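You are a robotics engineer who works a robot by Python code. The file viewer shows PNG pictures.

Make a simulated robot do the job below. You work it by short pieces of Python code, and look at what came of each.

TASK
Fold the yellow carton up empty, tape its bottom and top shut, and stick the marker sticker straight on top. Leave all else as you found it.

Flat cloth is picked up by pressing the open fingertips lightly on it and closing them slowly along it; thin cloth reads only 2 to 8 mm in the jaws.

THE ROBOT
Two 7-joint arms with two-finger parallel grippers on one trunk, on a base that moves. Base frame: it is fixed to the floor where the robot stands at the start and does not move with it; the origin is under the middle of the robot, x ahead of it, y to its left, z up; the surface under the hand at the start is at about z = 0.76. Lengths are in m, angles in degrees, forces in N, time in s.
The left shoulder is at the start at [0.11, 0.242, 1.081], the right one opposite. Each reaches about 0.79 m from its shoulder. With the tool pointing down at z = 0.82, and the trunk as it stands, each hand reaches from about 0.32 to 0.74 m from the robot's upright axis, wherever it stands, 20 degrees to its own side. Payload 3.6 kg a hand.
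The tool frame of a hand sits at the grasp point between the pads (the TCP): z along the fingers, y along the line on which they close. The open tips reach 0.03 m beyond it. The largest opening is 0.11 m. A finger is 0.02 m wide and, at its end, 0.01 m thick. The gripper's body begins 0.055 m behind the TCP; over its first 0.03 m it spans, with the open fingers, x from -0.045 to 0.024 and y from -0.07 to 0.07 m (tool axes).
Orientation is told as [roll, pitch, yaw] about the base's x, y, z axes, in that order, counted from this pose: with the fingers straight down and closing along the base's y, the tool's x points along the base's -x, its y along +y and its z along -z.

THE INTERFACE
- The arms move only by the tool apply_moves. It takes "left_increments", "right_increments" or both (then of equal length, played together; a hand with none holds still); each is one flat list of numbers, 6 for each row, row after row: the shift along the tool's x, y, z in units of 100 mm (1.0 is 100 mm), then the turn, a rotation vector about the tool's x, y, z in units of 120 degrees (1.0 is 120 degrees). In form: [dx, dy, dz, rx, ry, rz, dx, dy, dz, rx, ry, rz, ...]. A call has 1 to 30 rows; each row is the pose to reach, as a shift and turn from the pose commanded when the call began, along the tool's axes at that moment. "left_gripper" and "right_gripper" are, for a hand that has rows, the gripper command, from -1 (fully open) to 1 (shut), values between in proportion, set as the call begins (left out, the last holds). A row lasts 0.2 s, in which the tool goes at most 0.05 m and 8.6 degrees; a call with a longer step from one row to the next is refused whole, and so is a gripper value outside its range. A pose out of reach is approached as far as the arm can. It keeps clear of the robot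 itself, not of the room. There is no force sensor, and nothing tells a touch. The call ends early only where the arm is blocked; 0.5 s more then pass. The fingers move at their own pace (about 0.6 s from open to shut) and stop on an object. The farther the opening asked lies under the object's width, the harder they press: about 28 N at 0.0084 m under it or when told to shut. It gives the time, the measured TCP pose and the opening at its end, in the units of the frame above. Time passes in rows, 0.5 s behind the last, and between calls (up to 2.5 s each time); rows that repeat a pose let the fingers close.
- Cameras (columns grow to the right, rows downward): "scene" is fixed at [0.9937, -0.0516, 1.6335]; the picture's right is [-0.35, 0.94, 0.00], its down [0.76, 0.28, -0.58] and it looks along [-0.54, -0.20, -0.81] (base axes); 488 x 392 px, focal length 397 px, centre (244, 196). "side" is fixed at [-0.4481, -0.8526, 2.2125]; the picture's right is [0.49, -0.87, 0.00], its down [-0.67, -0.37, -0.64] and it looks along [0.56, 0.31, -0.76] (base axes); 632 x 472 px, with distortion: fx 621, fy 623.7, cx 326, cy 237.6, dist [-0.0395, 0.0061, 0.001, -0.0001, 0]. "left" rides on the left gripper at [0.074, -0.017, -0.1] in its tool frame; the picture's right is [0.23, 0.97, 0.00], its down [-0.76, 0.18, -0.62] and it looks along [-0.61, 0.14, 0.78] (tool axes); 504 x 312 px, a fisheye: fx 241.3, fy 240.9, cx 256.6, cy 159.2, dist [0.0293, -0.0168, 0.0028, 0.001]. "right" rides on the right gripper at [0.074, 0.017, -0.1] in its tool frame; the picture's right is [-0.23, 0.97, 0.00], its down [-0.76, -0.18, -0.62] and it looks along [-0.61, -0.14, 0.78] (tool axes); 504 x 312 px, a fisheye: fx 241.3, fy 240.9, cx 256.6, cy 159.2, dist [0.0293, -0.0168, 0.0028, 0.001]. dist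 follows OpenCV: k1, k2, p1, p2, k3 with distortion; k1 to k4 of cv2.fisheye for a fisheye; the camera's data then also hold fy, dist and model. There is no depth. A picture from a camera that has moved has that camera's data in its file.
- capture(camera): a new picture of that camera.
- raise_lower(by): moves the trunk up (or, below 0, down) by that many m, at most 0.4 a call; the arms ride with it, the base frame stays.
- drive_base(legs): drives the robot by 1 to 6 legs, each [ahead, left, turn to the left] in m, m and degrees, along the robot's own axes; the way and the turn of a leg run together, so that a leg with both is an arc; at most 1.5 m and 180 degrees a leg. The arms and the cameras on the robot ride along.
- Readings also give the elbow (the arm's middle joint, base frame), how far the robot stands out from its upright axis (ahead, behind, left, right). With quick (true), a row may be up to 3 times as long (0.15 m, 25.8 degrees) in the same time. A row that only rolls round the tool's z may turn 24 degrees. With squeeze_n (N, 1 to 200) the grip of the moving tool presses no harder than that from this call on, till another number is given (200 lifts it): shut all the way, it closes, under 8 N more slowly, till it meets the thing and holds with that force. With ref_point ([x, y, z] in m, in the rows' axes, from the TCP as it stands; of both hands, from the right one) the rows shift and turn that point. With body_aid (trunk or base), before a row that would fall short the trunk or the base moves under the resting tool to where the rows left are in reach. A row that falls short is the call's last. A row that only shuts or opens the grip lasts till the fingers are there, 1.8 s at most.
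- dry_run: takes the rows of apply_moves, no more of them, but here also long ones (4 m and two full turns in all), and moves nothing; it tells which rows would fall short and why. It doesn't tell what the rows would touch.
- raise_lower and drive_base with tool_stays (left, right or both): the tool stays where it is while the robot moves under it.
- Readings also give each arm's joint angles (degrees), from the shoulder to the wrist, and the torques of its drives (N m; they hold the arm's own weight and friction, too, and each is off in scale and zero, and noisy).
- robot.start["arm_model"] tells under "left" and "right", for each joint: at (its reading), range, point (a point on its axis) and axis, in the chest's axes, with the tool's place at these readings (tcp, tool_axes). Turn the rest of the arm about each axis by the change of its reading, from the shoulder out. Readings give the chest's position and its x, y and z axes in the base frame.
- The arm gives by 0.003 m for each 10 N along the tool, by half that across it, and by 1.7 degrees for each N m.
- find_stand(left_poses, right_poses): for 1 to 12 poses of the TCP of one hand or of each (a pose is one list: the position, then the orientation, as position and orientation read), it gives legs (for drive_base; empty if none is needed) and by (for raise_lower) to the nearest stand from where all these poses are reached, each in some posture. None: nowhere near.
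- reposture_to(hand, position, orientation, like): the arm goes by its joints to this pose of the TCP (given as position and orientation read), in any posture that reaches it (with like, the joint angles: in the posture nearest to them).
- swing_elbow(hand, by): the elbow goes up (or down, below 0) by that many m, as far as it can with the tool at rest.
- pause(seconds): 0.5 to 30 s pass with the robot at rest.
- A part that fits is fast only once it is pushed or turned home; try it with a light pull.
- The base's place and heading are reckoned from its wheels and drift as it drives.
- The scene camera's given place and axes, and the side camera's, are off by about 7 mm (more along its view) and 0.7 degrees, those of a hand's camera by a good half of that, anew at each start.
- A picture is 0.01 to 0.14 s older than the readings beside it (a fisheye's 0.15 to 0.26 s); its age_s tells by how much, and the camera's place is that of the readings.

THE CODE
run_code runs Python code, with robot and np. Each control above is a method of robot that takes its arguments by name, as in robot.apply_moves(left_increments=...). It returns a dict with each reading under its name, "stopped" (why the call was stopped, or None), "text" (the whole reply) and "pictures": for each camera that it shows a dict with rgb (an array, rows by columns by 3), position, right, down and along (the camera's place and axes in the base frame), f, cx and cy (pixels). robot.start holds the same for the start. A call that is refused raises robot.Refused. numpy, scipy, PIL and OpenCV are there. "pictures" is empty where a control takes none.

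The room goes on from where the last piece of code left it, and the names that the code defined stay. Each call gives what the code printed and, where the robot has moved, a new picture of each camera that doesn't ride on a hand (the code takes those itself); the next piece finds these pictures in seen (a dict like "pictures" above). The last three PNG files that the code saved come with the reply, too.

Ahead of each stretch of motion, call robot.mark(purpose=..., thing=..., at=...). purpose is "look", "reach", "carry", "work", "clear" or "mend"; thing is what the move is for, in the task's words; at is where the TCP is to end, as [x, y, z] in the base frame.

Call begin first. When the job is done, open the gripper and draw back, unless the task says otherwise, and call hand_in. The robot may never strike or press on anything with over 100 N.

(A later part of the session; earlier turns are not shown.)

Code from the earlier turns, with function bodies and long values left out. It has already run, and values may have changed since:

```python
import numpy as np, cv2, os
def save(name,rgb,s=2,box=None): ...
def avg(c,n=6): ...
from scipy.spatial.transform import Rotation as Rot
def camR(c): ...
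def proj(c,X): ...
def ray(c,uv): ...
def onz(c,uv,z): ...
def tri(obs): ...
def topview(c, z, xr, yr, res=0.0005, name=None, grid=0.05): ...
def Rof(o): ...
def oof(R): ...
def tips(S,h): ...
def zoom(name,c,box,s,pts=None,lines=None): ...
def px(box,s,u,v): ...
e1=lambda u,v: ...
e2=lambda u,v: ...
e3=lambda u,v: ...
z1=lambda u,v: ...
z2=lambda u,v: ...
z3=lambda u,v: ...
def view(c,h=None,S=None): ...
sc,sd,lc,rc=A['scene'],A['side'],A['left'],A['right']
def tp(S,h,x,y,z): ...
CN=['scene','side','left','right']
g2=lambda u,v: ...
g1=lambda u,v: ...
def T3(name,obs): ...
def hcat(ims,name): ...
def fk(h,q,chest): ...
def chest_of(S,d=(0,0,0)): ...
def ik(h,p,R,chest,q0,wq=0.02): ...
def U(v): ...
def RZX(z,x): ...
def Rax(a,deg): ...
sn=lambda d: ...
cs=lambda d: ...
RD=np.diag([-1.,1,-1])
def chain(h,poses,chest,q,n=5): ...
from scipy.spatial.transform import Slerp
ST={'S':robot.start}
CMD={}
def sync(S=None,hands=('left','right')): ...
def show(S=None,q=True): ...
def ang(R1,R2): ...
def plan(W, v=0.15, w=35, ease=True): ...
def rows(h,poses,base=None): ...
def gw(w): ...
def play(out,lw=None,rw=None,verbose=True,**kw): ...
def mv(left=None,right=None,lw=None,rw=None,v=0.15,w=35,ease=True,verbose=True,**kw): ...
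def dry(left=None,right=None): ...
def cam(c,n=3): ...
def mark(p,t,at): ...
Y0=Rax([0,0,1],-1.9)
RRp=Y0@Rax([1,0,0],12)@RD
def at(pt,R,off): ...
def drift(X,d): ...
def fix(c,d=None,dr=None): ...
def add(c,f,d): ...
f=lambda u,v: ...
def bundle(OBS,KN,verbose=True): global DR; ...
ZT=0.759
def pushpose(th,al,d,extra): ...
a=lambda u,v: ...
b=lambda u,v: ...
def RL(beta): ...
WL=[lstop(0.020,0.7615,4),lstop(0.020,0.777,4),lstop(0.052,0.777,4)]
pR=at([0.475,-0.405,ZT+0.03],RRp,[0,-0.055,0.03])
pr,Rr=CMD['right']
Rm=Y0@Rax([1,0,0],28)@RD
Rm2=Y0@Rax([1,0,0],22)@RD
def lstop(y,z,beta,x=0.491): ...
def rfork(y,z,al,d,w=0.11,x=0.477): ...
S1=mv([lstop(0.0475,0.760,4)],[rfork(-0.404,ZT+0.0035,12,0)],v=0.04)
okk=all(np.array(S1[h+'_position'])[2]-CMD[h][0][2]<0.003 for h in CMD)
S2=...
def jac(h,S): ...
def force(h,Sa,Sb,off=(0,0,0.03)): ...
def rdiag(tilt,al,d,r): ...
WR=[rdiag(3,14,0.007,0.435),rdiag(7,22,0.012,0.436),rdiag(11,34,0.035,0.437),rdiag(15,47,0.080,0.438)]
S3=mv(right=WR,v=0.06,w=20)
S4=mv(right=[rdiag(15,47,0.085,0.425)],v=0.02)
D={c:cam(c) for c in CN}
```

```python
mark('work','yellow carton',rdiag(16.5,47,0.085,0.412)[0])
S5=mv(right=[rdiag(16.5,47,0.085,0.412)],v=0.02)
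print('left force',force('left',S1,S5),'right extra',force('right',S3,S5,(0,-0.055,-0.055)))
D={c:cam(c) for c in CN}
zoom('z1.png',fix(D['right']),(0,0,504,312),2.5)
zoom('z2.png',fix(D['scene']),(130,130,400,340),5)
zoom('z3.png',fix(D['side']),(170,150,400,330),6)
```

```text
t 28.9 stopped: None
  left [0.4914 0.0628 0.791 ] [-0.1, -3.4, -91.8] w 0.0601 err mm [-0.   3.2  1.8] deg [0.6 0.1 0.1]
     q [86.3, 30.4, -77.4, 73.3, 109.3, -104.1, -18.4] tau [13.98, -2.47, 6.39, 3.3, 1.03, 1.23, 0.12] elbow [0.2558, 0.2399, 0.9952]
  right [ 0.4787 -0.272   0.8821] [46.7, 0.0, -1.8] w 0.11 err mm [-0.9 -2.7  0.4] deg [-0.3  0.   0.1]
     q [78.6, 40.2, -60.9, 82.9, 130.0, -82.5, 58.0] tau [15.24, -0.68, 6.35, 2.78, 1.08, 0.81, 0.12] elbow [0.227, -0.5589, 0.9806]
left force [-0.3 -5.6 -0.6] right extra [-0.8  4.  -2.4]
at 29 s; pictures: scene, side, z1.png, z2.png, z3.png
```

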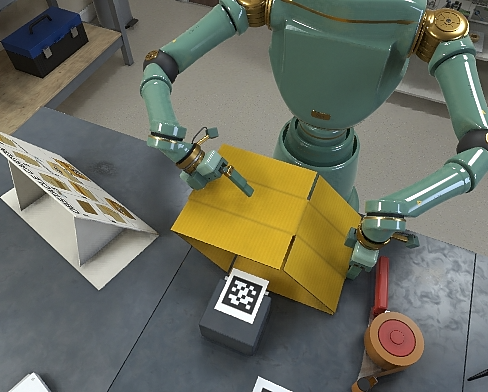

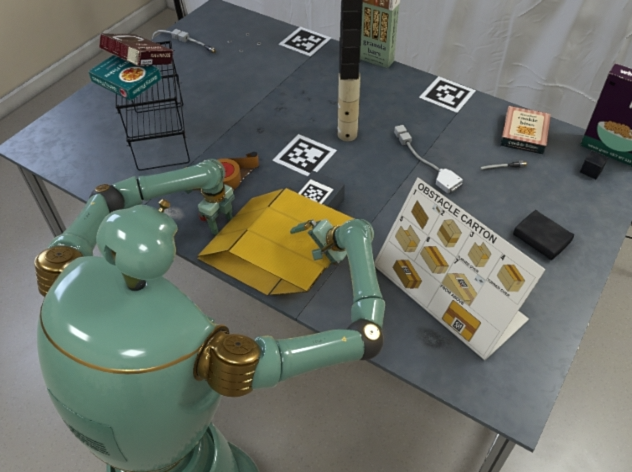

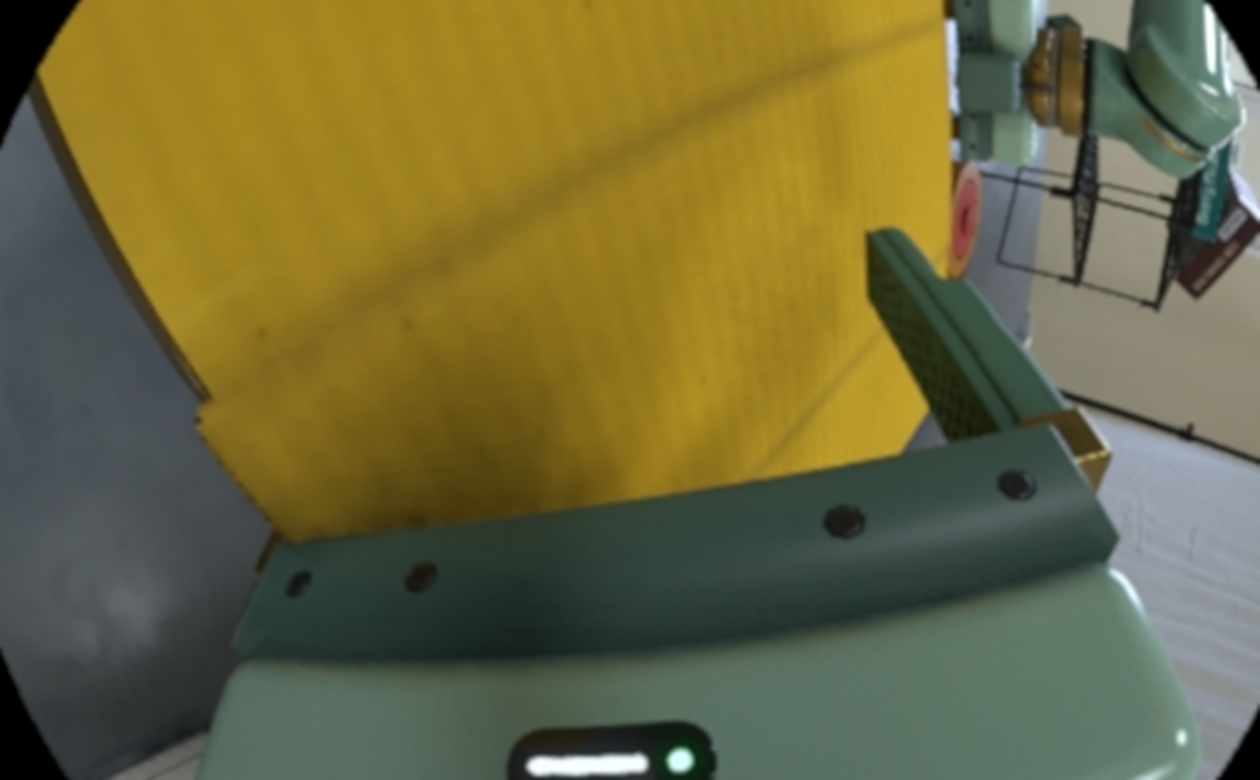

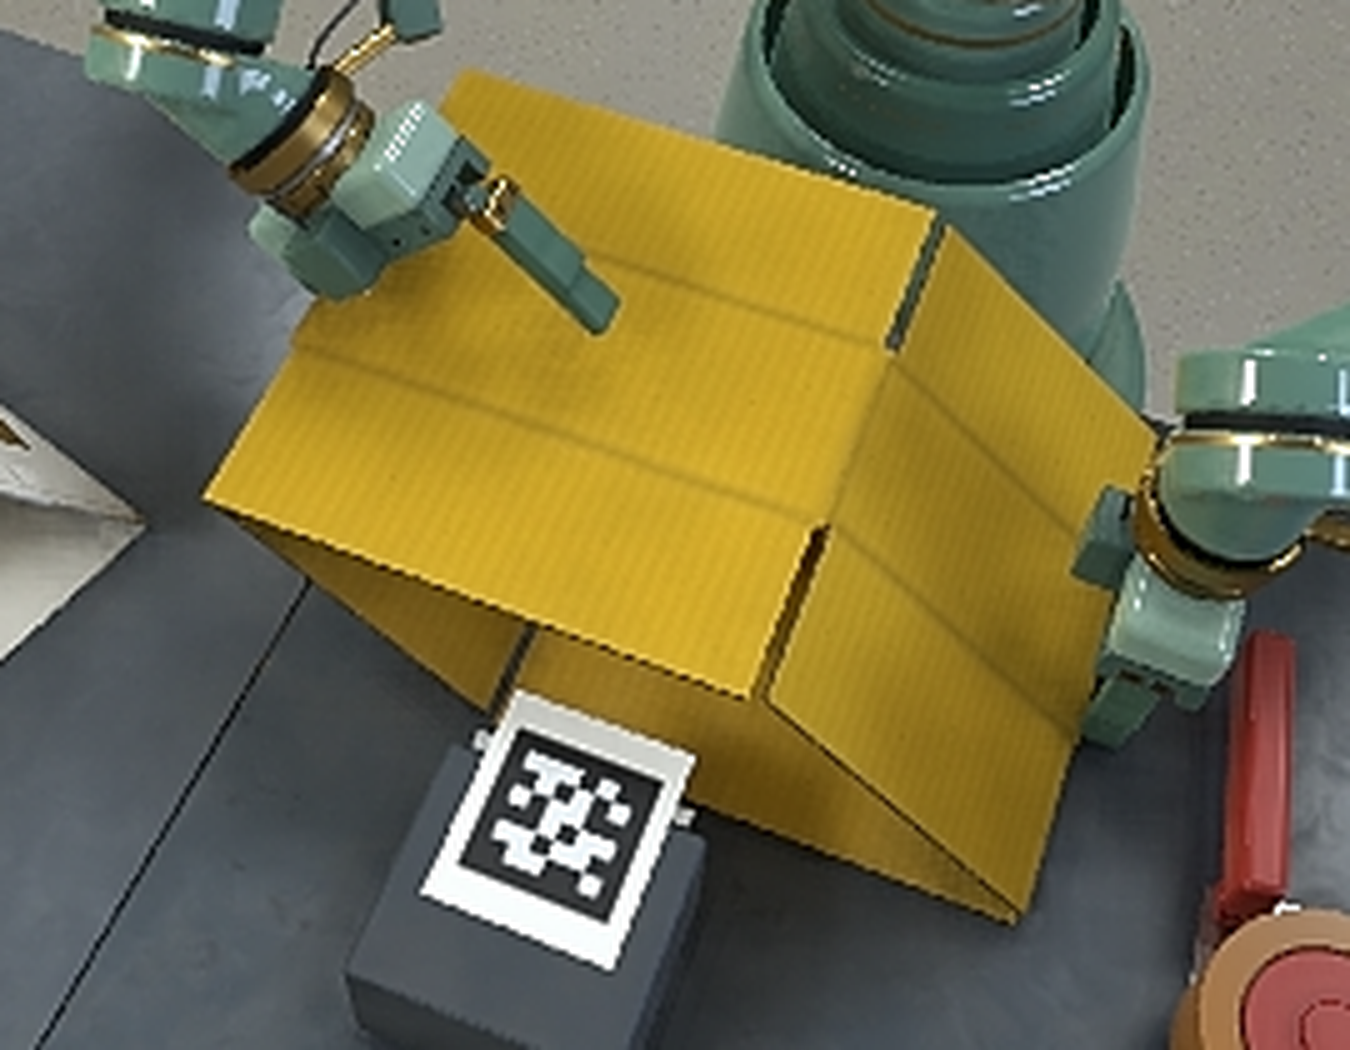

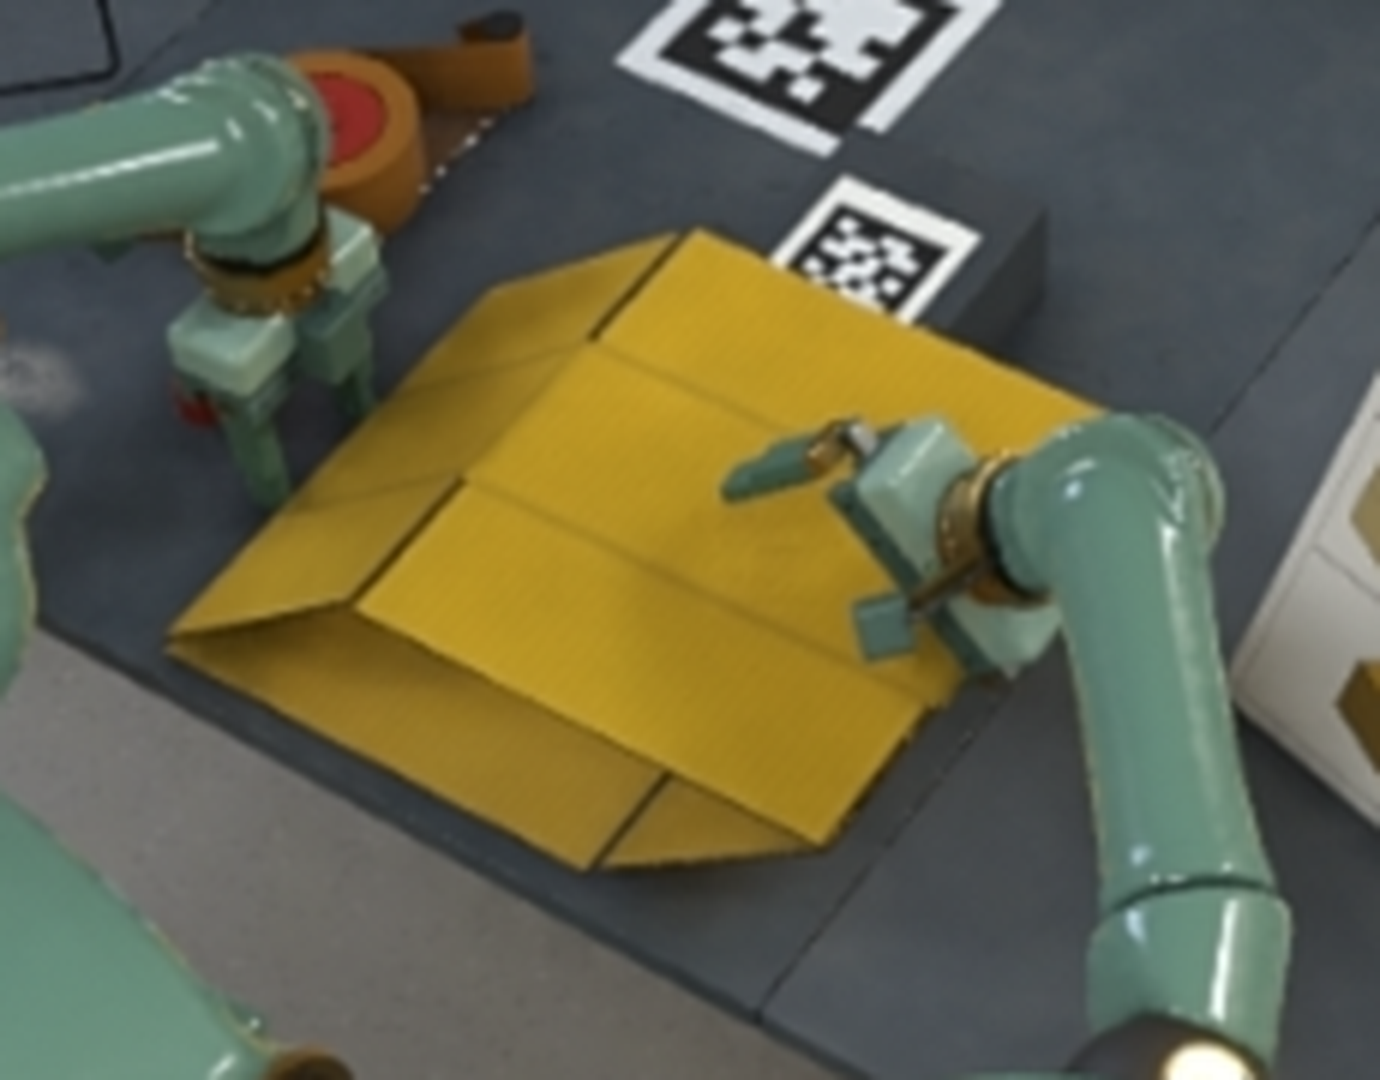

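```python
Q={}
for k,(u1,u2) in dict(Bnr=((465,68),(822,848)),Bns=((937,210),(357,607)),h2n=((893,350),(463,480)),h2f=((827,526),(592,340)),Bfs=((750,697),(697,227)),Afl=((1020,915),(492,290))).items():
    Q[k]=T3(k,[(sc,a(*u1)),(sd,b(*u2))])
print('h4n',onz(fix(sd),b(668,775),0.765),'Cnr',onz(fix(sd),b(587,869),0.765))
def cage(th,al=47,h4y=-0.211,clr=0.003):
    s=min(0.0856,(0.11*sn(al)-0.003-clr-0.003*cs(th))/sn(th)); u=0.179-s
    y=h4y-u*cs(th)-0.003*sn(th); z=0.762+u*sn(th)-0.003*cs(th)
    return rfork(y,z,al,0)
print(CMD['right'][0]); 
for th in (43,50,60,75,90,100): print(th,np.round(cage(th)[0],4))
```

```text
Bnr [ 0.3376 -0.3387  0.8822] [[-0.1, 0.0], [-0.1, -0.0]]
Bns [ 0.3471 -0.0861  0.8844] [[0.0, -0.0], [-0.0, -0.0]]
h2n [ 0.4352 -0.0848  0.8831] [[0.0, -0.0], [-0.0, -0.0]]
h2f [ 0.5387 -0.0887  0.8847] [[-0.6, 0.1], [-0.5, -0.1]]
Bfs [ 0.628  -0.0949  0.8861] [[-0.0, -0.0], [-0.0, -0.0]]
Afl [0.6298 0.0412 0.7691] [[0.4, -0.1], [0.3, 0.1]]
h4n [ 0.40743348 -0.20801815  0.765     ] Cnr [ 0.34243389 -0.20374842  0.765     ]
[ 0.4795773  -0.2693421   0.88172887]
43 [ 0.4775 -0.2658  0.8842]
50 [ 0.4775 -0.2578  0.8923]
60 [ 0.4775 -0.2454  0.9033]
75 [ 0.4775 -0.2249  0.9211]
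90 [ 0.4775 -0.1984  0.9272]
100 [ 0.4775 -0.1805  0.9245]
at 29 s; pictures: none, as the robot has not moved
```

```python
ths=[50,60,75,90,100]; bes=[9,15,23,30,35]
WR=[cage(t) for t in ths]
WL=[lstop(0.0490,ZT+0.0005+0.02*sn(b_),b_) for b_ in bes]
dry(WL,WR)
mark('work','yellow carton',WR[-1][0])
S6=mv(WL,WR,v=0.06,w=18)
D={c:cam(c) for c in CN}
zoom('z1.png',fix(D['left']),(0,0,504,312),2.5)
zoom('z2.png',fix(D['scene']),(130,130,400,340),5)
zoom('z3.png',fix(D['side']),(170,150,400,330),6)
```

```text
every row is in reach
STOPPED time: 31.4
left_position: [0.4917, 0.0913, 0.7913]
left_orientation: [0.0, -28.3, -91.8]
left_width: 0.0603
left_joint angles: [77.1, 37.8, -63.4, 68.4, 121.8, -94.8, -41.0]
left_joint torques: [12.77, -1.45, 5.34, 4.02, 1.49, 1.09, 0.05]
left_elbow: [0.2215, 0.2783, 0.9733]
right_position: [0.4802, -0.21, 0.9377]
right_orientation: [45.0, 0.0, -2.4]
right_width: 0.11
right_joint angles: [87.2, 33.5, -63.8, 84.2, 127.5, -83.2, 70.6]
right_joint torques: [15.84, -2.08, 7.26, 2.3, 0.79, 1.04, 0.02]
right_elbow: [0.2582, -0.5262, 1.0081]
left joints allow a turn about the tool's z of: [140.0, -240.0]
right joints allow a turn about the tool's z of: [130.0, -260.0]
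trunk travel left (down, up): [-0.199, 0.564]
robot x, y, heading: [-0.1249, -0.1364, 0.6]
stands out: [0.681, 0.318, 0.487, 0.47]
chest position: [-0.0312, -0.1369, 1.0857]
chest axes: [[0.9673, 0.0098, -0.2534], [-0.0101, 0.9999, 0.0], [0.2534, 0.0026, 0.9674]]
stopped in row 11 (right hand): the arm was blocked; the commanded pose is now the measured one
at 31 s; pictures: scene, side, z1.png, z2.png, z3.png
```

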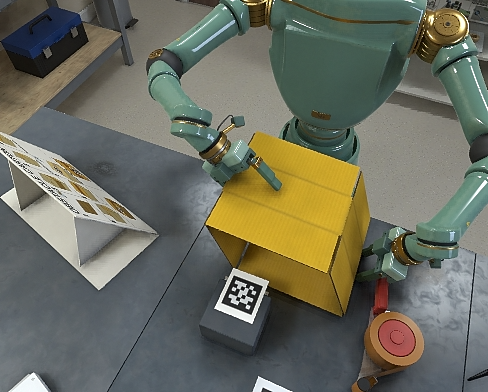

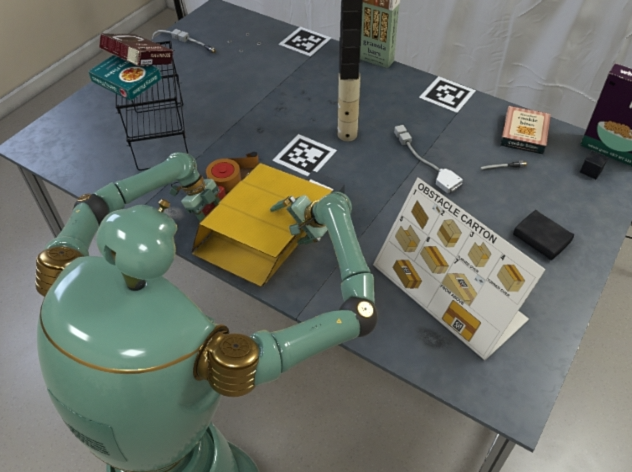

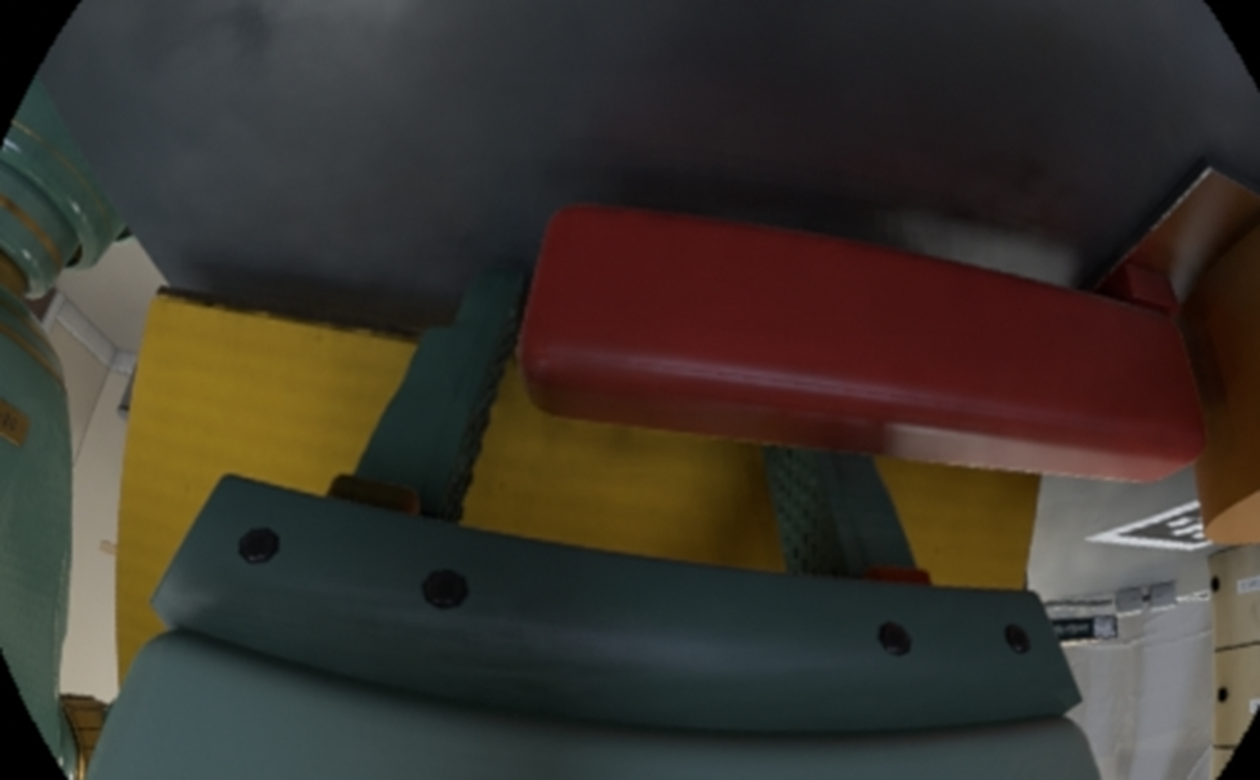

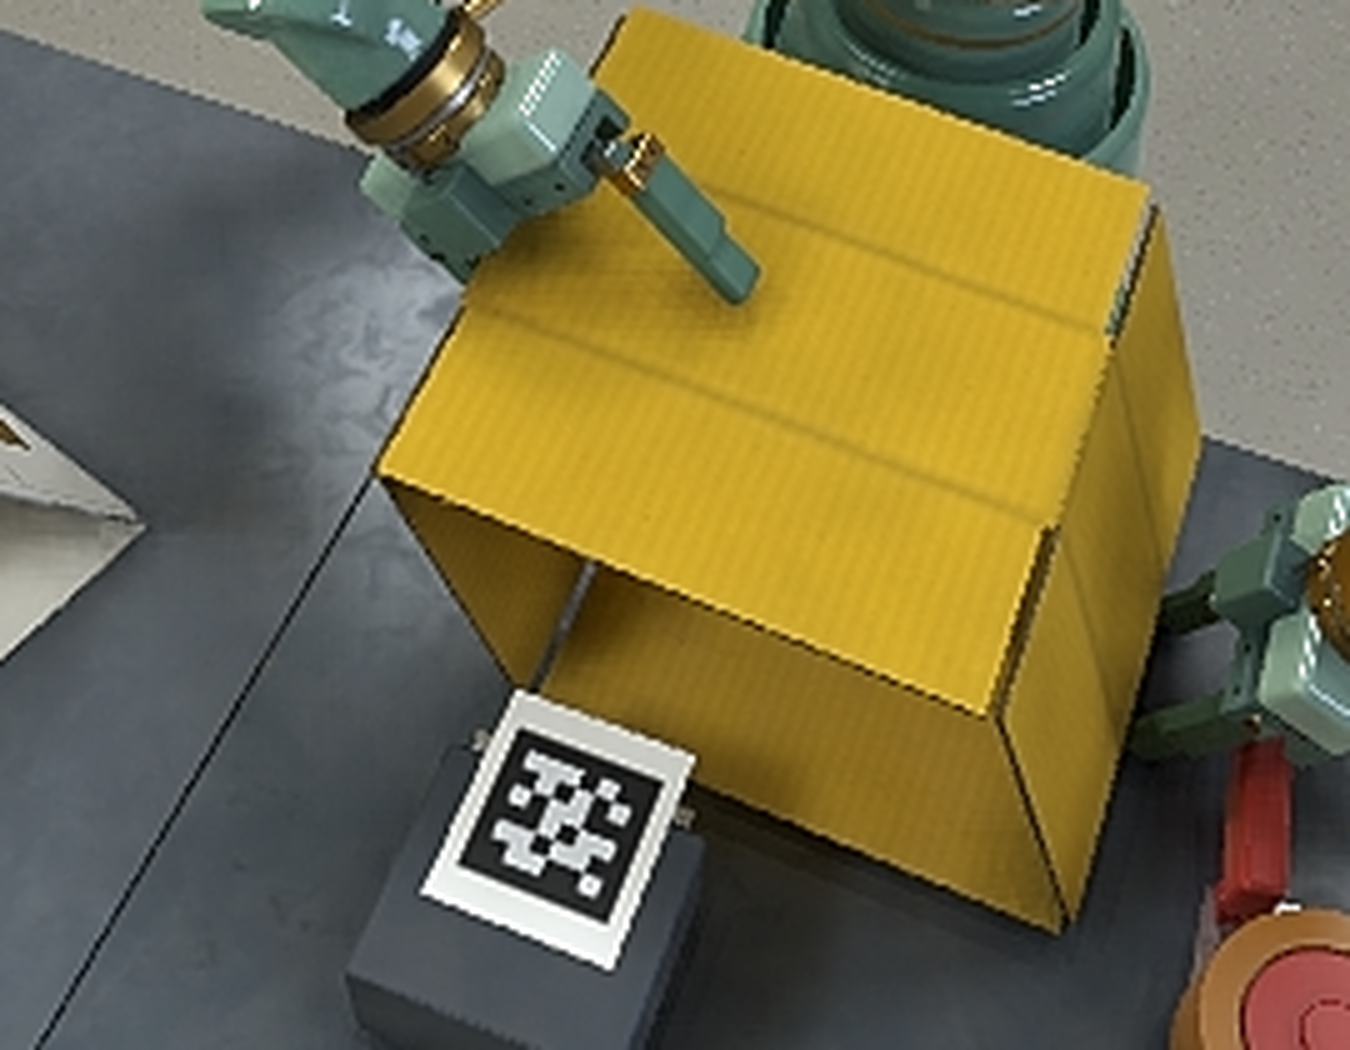

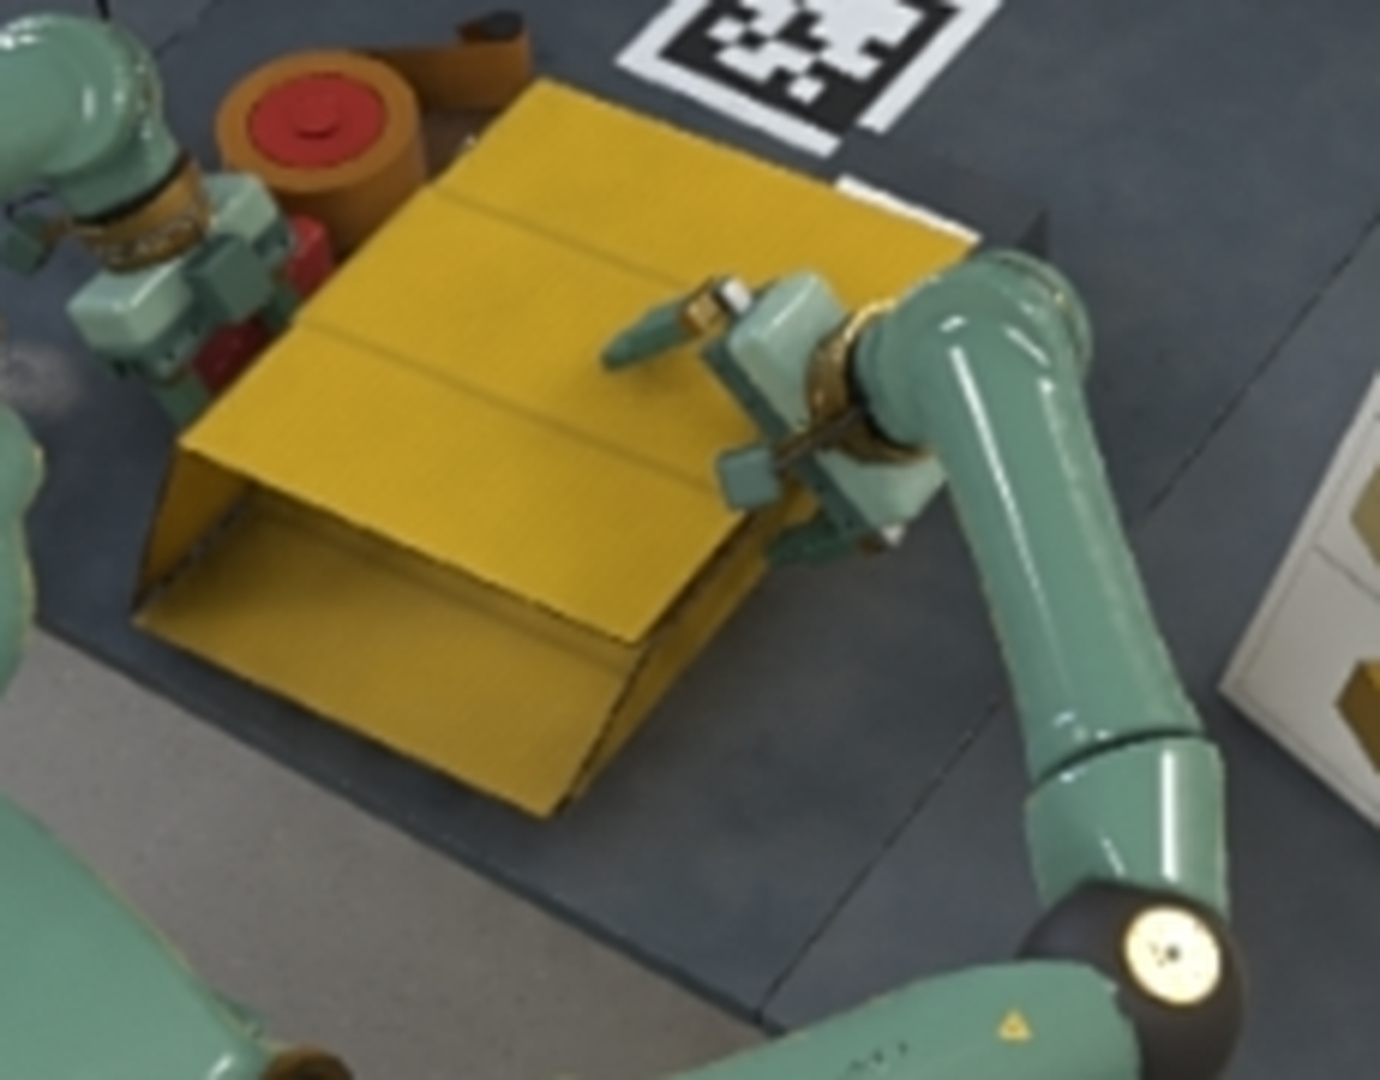

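```python
Q={}
for k,(u1,u2) in dict(Bnr=((632,8),(632,641)),Bns=((1148,187),(181,443)),h2n=((1108,335),(297,322)),h2f=((1050,526),(428,184)),Bfs=((988,716),(541,79))).items():
    Q[k]=T3(k,[(sc,a(*u1)),(sd,b(*u2))])
T3('Cnl',[(sd,b(135,622)),(D['left'],np.array([160,289])/2.5)])
print('Cnr',onz(fix(sd),b(545,819),0.762),'Cfl',onz(fix(sc),a(1062,934),0.760))
pr,Rr=CMD['right']; pl,Rl=CMD['left']
WR=[(pr+np.array([0,-0.02,0.008]),Rr),(pr+np.array([0,-0.065,0.02]),Rr),(pr+np.array([-0.02,-0.11,0.04]),Rr)]
WL=[(pl,Rl),(pl+np.array([0,0.003,0.012]),Rl),(pl+np.array([-0.01,0.03,0.07]),Rl)]
mark('clear','yellow carton',WR[-1][0])
mv(WL,WR,v=[0.04,0.06,0.12])
D={c:cam(c) for c in CN}
zoom('z2.png',fix(D['scene']),(130,110,400,340),5)
zoom('z3.png',fix(D['side']),(170,150,400,330),6)
```

```text
Bnr [ 0.3431 -0.2459  0.9628] [[0.7, -0.1], [0.6, 0.1]]
Bns [0.3507 0.0045 0.9433] [[0.3, -0.1], [0.2, 0.1]]
h2n [0.4387 0.0037 0.9419] [[0.2, -0.1], [0.1, 0.0]]
h2f [5.424e-01 4.000e-04 9.438e-01] [[0.3, -0.1], [0.2, 0.0]]
Bfs [ 0.6316 -0.0047  0.9421] [[-0.2, 0.0], [-0.1, -0.0]]
Cnl [0.3543 0.0703 0.7696] [[0.0, -0.0], [-0.2, -0.2]]
Cnr [ 0.35847543 -0.16924939  0.762     ] Cfl [0.62841657 0.06070041 0.76      ]
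t 34.0 stopped: None
  left [0.4828 0.117  0.8591] [0.0, -29.1, -91.9] w 0.0603 err mm [ 1.1 -4.3 -2.2] deg [-0.8  0.  -0.1]
     q [82.4, 44.1, -62.4, 74.4, 130.1, -102.6, -34.7] tau [15.26, 2.4, 6.34, 1.74, 0.52, 0.23, 0.03] elbow [0.2135, 0.3042, 1.0038]
  right [ 0.4586 -0.3194  0.9778] [45.4, -0.1, -2.4] w 0.11 err mm [-1.6  0.6  0.1] deg [ 0.4 -0.1  0. ]
     q [88.1, 48.7, -59.6, 88.9, 140.8, -92.6, 67.6] tau [15.64, 1.11, 7.27, 0.86, 0.73, 0.49, 0.08] elbow [0.2114, -0.5959, 1.0317]
at 34 s; pictures: scene, side, z2.png, z3.png
```

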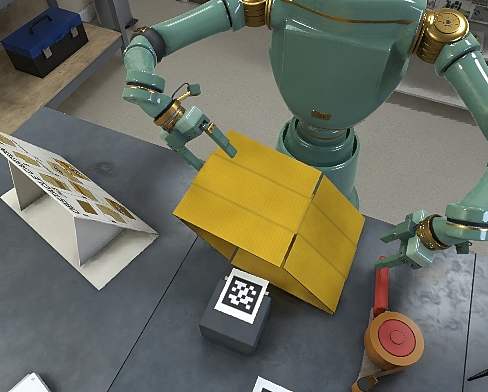

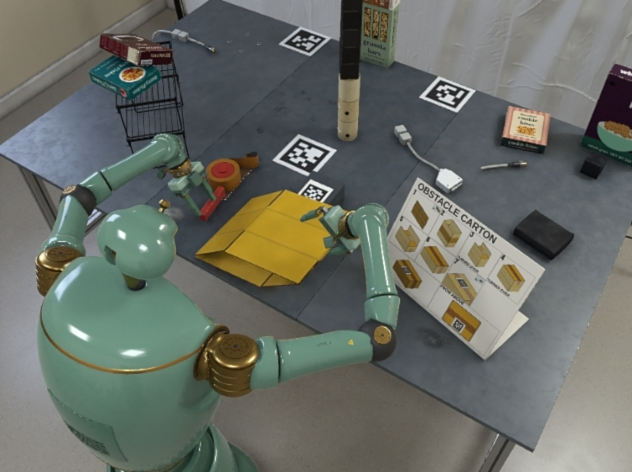

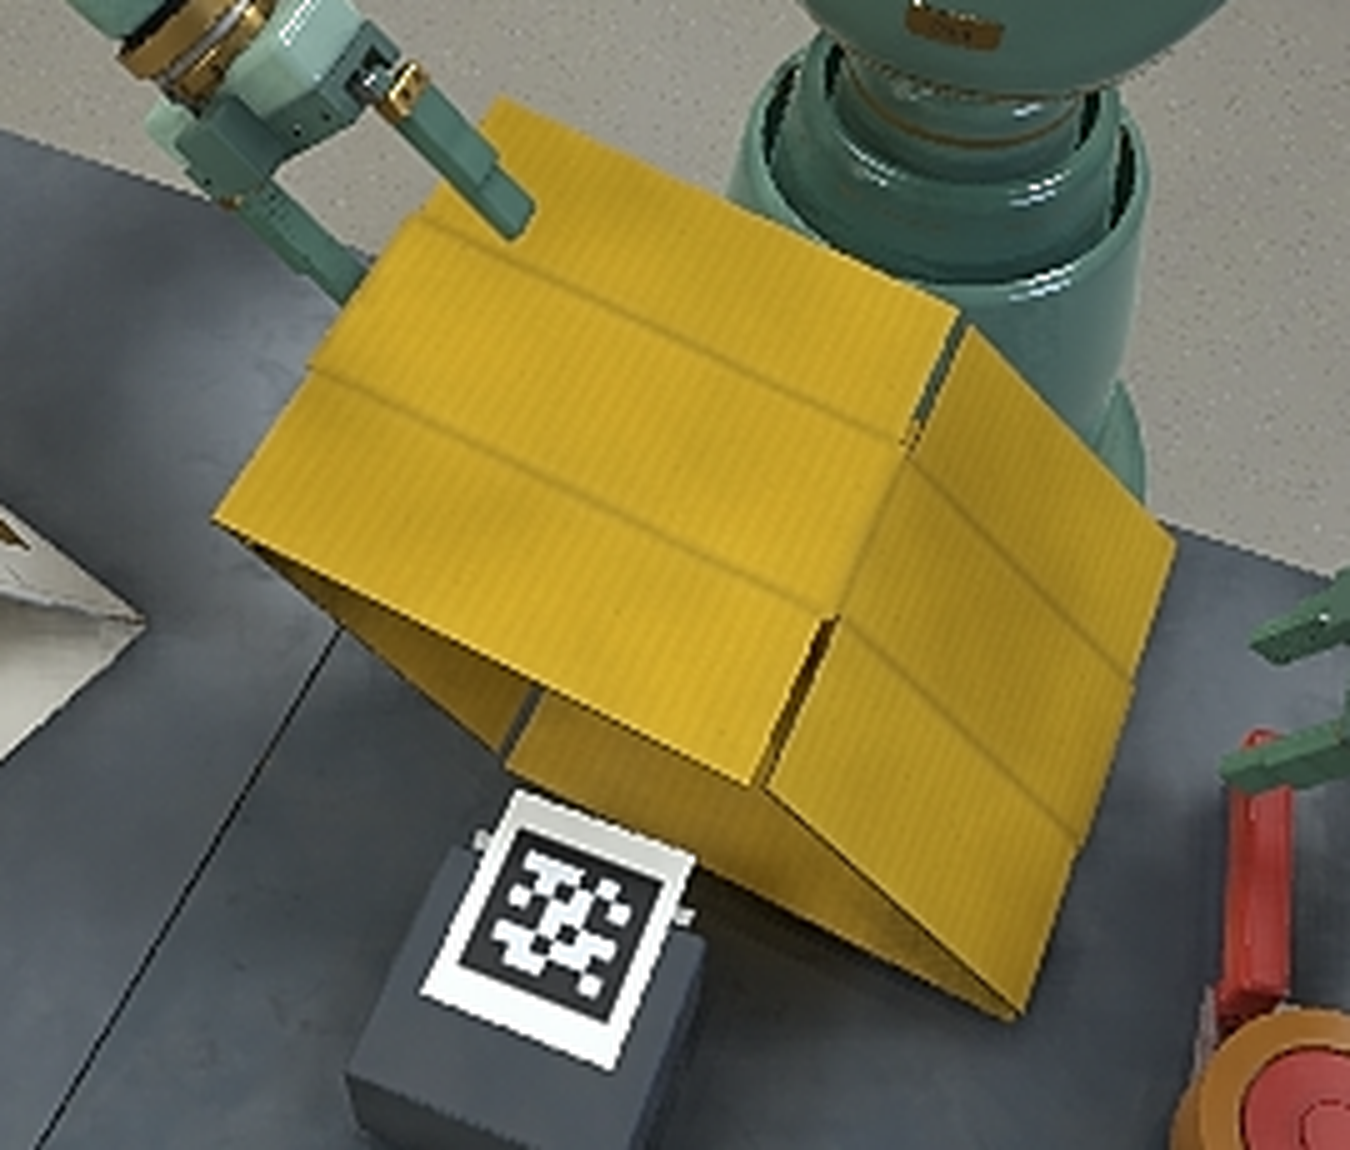

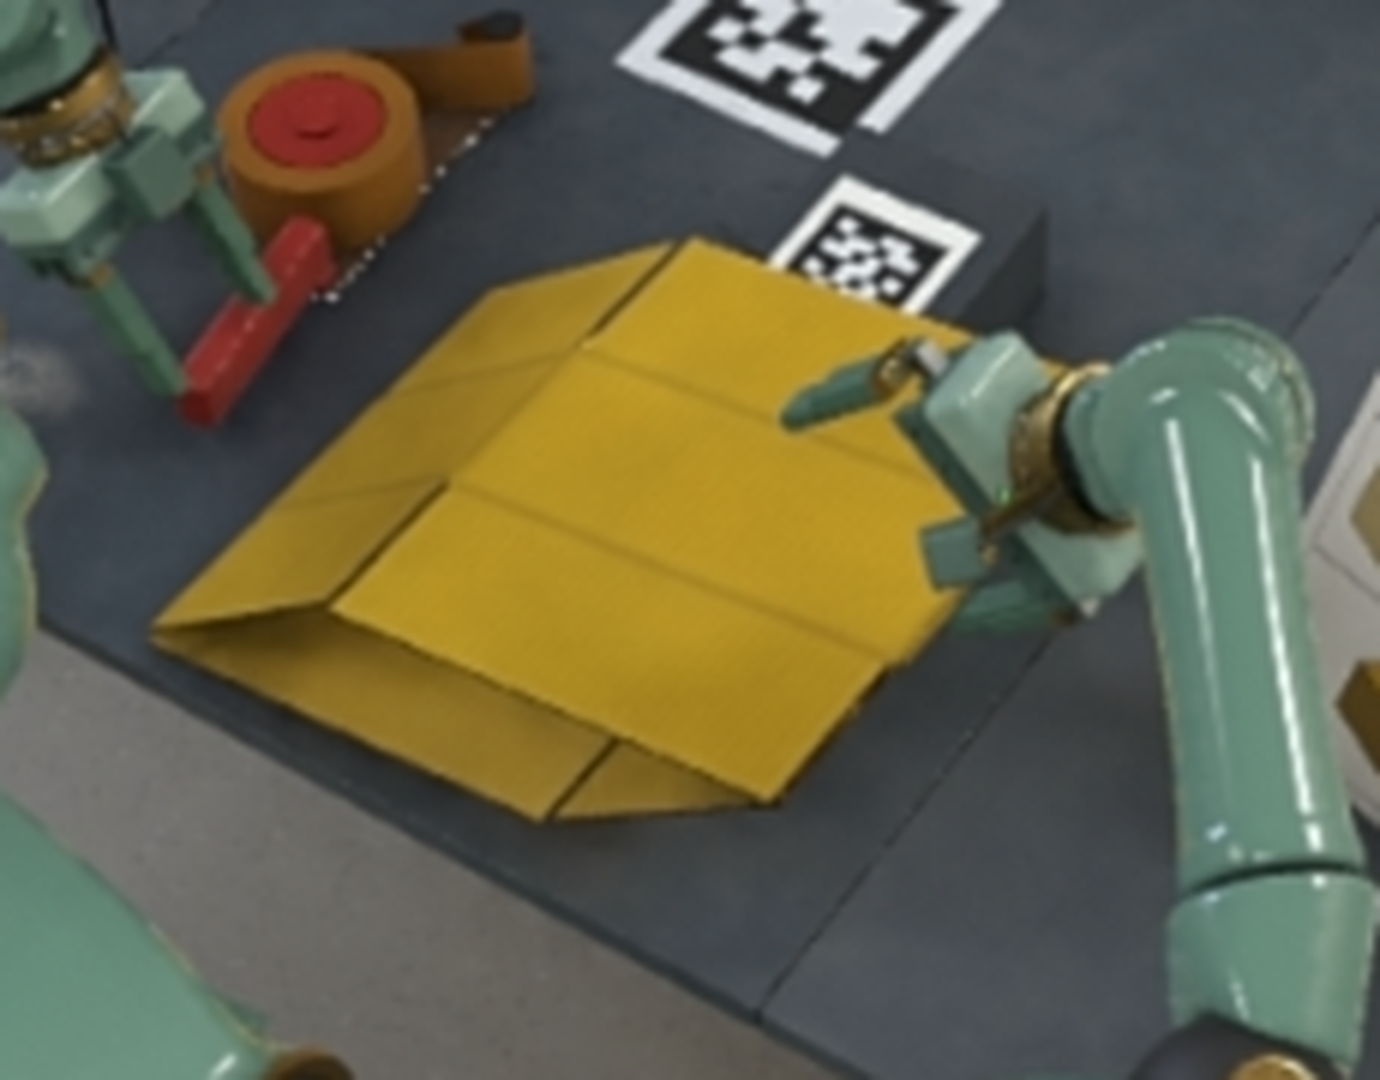

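```python
a2=lambda u,v:px((130,110),5,u,v)
Q={}
for k,(u1,u2) in dict(Bnr=((497,96),(772,803)),Bns=((962,313),(333,609)),Anl=((1176,542),(153,627)),h2n=((908,446),(444,484)),h2f=((836,616),(586,345)),Bfs=((750,787),(693,237)),Afl=((1024,1012),(490,292)),h3n=((415,215),(893,668))).items():
    Q[k]=T3(k,[(sc,a2(*u1)),(sd,b(*u2))])
print('A slope',np.degrees(np.arctan2(Q['Bns'][2]-Q['Anl'][2],Q['Anl'][1]-Q['Bns'][1])),'B slope',np.degrees(np.arctan2(Q['Bnr'][2]-Q['Bns'][2],Q['Bns'][1]-Q['Bnr'][1])))
print('outer tip',tp(ST['S'],'right',0,-0.055,0.03))
zoom('z1.png',fix(D['right']),(0,0,504,312),2.5)
```

```text
Bnr [ 0.3224 -0.3251  0.9244] [[0.2, -0.0], [0.2, 0.0]]
Bns [ 0.3425 -0.0748  0.8814] [[-0.2, 0.0], [-0.2, -0.1]]
Anl [0.3564 0.0611 0.7689] [[-0.0, -0.0], [-0.0, -0.0]]
h2n [ 0.4296 -0.0784  0.8821] [[0.3, -0.1], [0.2, 0.0]]
h2f [ 0.5336 -0.0873  0.8856] [[-1.1, 0.2], [-0.9, -0.2]]
Bfs [ 0.6226 -0.0961  0.8843] [[0.1, -0.0], [0.1, 0.0]]
Afl [0.628  0.0421 0.769 ] [[0.2, -0.0], [0.1, 0.0]]
h3n [ 0.4107 -0.3331  0.9236] [[-0.0, -0.0], [-0.0, -0.0]]
A slope 39.602866626530506 B slope 9.757902459177087
outer tip [ 0.45798235 -0.3366469   0.91757407]
at 34 s; pictures: z1.png
```

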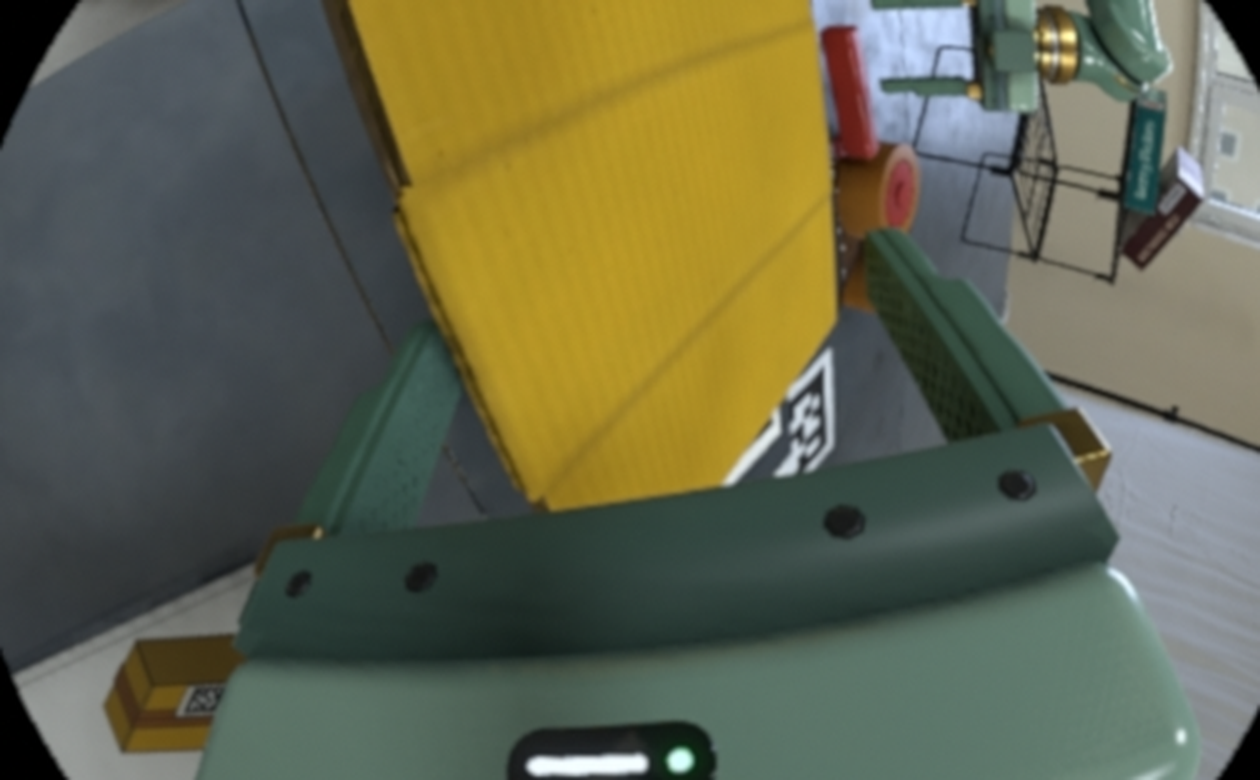

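```python
Y1=Rax([0,0,1],-4)
def Rpin(th,g=0,Y=None):
    Y=Y1 if Y is None else Y
    n=np.array([0,sn(th),cs(th)]); u=np.array([0,-cs(th),sn(th)]); z=cs(g)*np.array([1.,0,0])+sn(g)*u
    return Y@np.stack([np.cross(n,z),n,z],1)
pl,Rl=CMD['left']; pr,Rr=CMD['right']
def mid(R1,R2,t): return Slerp([0,1],Rot.from_matrix([R1,R2]))(t).as_matrix()
for g in (0,20):
    RpL=Rpin(27,g); RpR=Rpin(27,0)
    WL=[((0.36,0.10,0.89),mid(Rl,RpL,.5)),((0.30,0.0,0.84),RpL),((0.375,-0.045,0.815),RpL),((0.40,0.04,0.95),Rpin(90,g)),((0.47,0.04,1.05),Rax([0,1,0],90)@Rpin(90,g))]
    WR=[((0.36,-0.38,0.88),mid(Rr,RpR,.5)),((0.29,-0.29,0.82),RpR),((0.355,-0.28,0.805),RpR),((0.38,-0.22,0.93),Rpin(90)),((0.45,-0.22,1.05),Rax([0,1,0],90)@Rpin(90))]
    dry([(np.array(p),R) for p,R in WL],[(np.array(p),R) for p,R in WR])
    S=ST['S']
    chain('left',[(str(i),p,R) for i,(p,R) in enumerate(WL)],chest_of(S),np.array(S['left_joint angles']))
chain('right',[(str(i),p,R) for i,(p,R) in enumerate(WR)],chest_of(S),np.array(S['right_joint angles']))
```

```text
left hand would fall short: row 2 (row 2: joint 4 at its end (1 is at the shoulder); short by 0.106 m and 37.0 degrees; another posture of the arm reaches the last pose; with body_aid the robot looks for a place from which the rows are in reach)
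right hand would fall short: row 5 (row 5: the arm would meet the robot's body; short by 0.081 m and 54.0 degrees; another posture of the arm reaches the last pose; with body_aid the robot looks for a place from which the rows are in reach)
left 0 [ 51.  76. -50. 140.  56. -56.   5.] 0.0 0.0 elbow [0.06 0.4  1.01]
left 1 [  9.  35. -54. 135. -49. -70.  34.] 0.0 0.0 elbow [-0.03  0.27  0.81]
left 2 [ 20.  24. -55. 118. -46. -66.  32.] 0.0 0.0 elbow [0.03 0.21 0.79]
left 3 [ 18.  23. -26. 139.  -9. -63.  56.] 0.0 0.0 elbow [0.03 0.21 0.79]
left 4 [ 148.  -23.  147.   66. -103. -105.   14.] 14.7 5.0 elbow [ 0.22 -0.    1.27]
right hand would fall short: row 5 (row 5: the arm would meet the robot's body; short by 0.081 m and 54.0 degrees; another posture of the arm reaches the last pose; with body_aid the robot looks for a place from which the rows are in reach)
left 0 [ 44.  80. -46. 136.  58. -36. -14.] 0.0 0.0 elbow [0.04 0.41 1.03]
left 1 [ -5.  35. -33. 130. -83. -28.  46.] 0.0 0.0 elbow [-0.08  0.27  0.82]
left 2 [  9.  24. -38. 115. -80. -24.  41.] 0.0 0.0 elbow [-0.02  0.21  0.79]
left 3 [  9.  15. -21. 129. -56. -28.  74.] 0.0 0.0 elbow [-0.02  0.18  0.78]
left 4 [  72.  -23.    9.  101.   46. -164.   62.] 37.6 15.1 elbow [ 0.24 -0.01  0.95]
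right 0 [ 34.  83. -44. 137.  29. -28. 124.] 0.0 0.0 elbow [ 0.03 -0.69  1.03]
right 1 [  1.  30. -50. 131. -57. -73. 163.] 0.0 0.0 elbow [-0.06 -0.52  0.8 ]
right 2 [ 10.  26. -47. 121. -52. -68. 162.] 0.0 0.0 elbow [-0.01 -0.5   0.79]
right 3 [ 34.  18. -58. 131. -24. -95.  86.] 0.0 0.0 elbow [ 0.1  -0.45  0.8 ]
right 4 [ 122.  -20.  147.    2.  -71. -164.   93.] 49.3 11.8 elbow [ 0.28 -0.29  1.15]
at 34 s; pictures: scene, side
```

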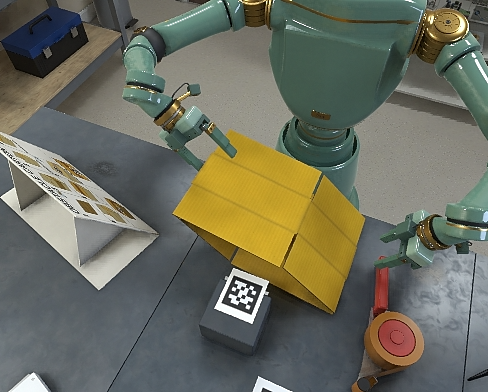

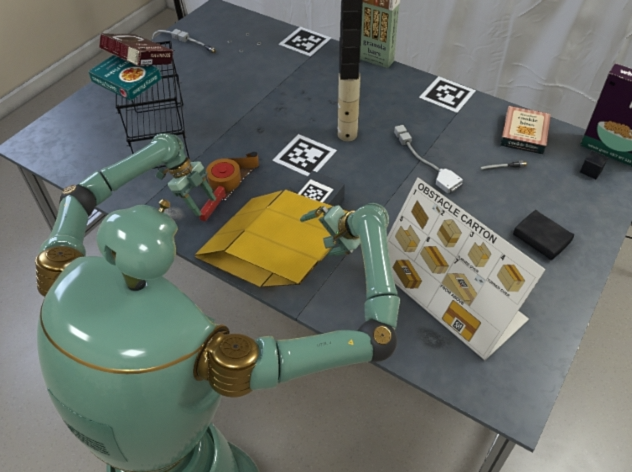

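```python
for gl,gr in ((15,0),(20,10)):
    RpL=Rpin(27,gl); RpR=Rpin(27,gr); P45=Rax([0,1,0],45); P90=Rax([0,1,0],90)
    WL=[((0.38,0.08,0.89),mid(Rl,RpL,.5)),((0.305,-0.02,0.825),RpL),((0.375,-0.045,0.815),RpL),((0.385,-0.02,0.84),Rpin(135,gl)),((0.39,0.0,0.84),Rpin(90,gl)),((0.44,0.02,0.87),P45@Rpin(90,gl)),((0.48,0.04,0.86),P90@Rpin(90,gl))]
    WR=[((0.36,-0.38,0.88),mid(Rr,RpR,.5)),((0.29,-0.29,0.82),RpR),((0.355,-0.28,0.805),RpR),((0.365,-0.28,0.84),Rpin(135,gr)),((0.37,-0.26,0.84),Rpin(90,gr)),((0.42,-0.24,0.87),P45@Rpin(90,gr)),((0.46,-0.22,0.86),P90@Rpin(90,gr))]
    r=dry([(np.array(p),R) for p,R in WL],[(np.array(p),R) for p,R in WR])
print({k:v for k,v in r.items() if k not in('pictures','text')})
```

```text
right hand would fall short: row 7 (row 7: the arm would meet the robot's body; short by 0.026 m and 25.0 degrees; another posture of the arm reaches the last pose; with body_aid the robot looks for a place from which the rows are in reach)
right hand would fall short: row 7 (row 7: the arm would meet the robot's body; short by 0.012 m and 12.0 degrees; another posture of the arm reaches the last pose; with body_aid the robot looks for a place from which the rows are in reach)
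{'stopped': None, 'right hand would fall short': "row 7 (row 7: the arm would meet the robot's body; short by 0.012 m and 12.0 degrees; another posture of the arm reaches the last pose; with body_aid the robot looks for a place from which the rows are in reach)"}
at 34 s; pictures: scene, side
```

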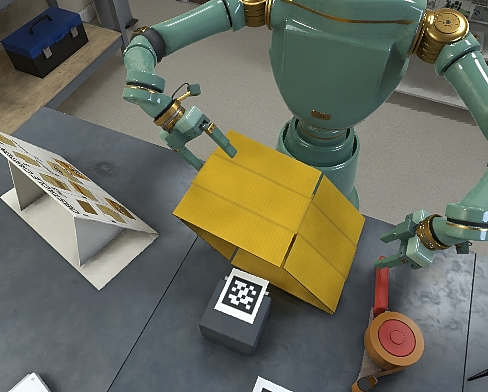

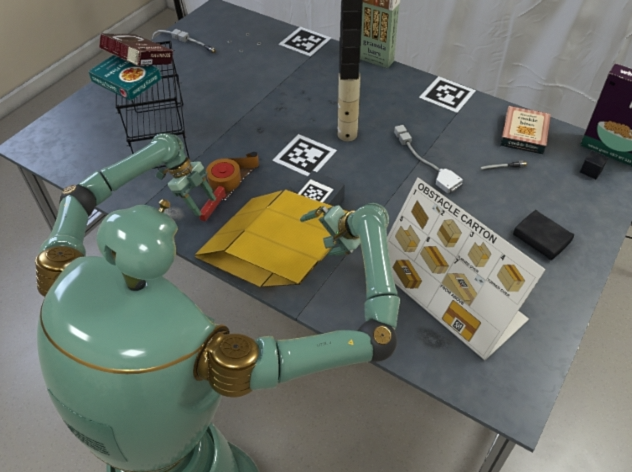

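```python
RpL=Rpin(26,15); RpR=Rpin(26,10)
def rtip(x,y,z,R=Rr): return at([x,y,z],R,[0,-0.055,0.03]),R
WR=[rtip(0.458,-0.347,0.87),rtip(0.458,-0.353,0.825),rtip(0.452,-0.385,0.805),rtip(0.43,-0.42,0.81)]
mark('clear','yellow carton',WR[-1][0])
WL=[(np.array([0.45,0.115,0.875]),mid(Rl,RpL,.15)),(np.array([0.42,0.105,0.885]),mid(Rl,RpL,.3)),(np.array([0.39,0.09,0.885]),mid(Rl,RpL,.45)),(np.array([0.355,0.07,0.875]),mid(Rl,RpL,.6))]
mv(WL,WR,v=0.08,verbose=False)
D={c:cam(c) for c in CN}
zoom('z2.png',fix(D['scene']),(130,110,400,340),5)
zoom('z3.png',fix(D['side']),(170,150,400,330),6)
show()
```

```text
t 37.6 stopped: None
  left [0.3558 0.0674 0.8734] [58.8, -30.5, -104.3] w 0.0603 err mm [ 0.8 -2.6 -1.6] deg [-0.6  0.3 -0.2]
     q [33.9, 70.0, -43.1, 140.0, 29.3, -45.0, 6.2] tau [6.8, 7.65, 5.19, 3.33, -0.39, 0.41, 0.01] elbow [0.0464, 0.394, 0.9681]
  right [ 0.4298 -0.4015  0.8695] [45.4, -0.1, -2.4] w 0.11 err mm [-0.9  0.8 -0.6] deg [ 0.4 -0.1  0. ]
     q [70.4, 59.3, -55.7, 89.5, 140.0, -87.4, 48.0] tau [13.11, 4.5, 7.35, 1.56, 0.64, 0.38, 0.03] elbow [0.1508, -0.6336, 0.9904]
at 38 s; pictures: scene, side, z2.png, z3.png
```

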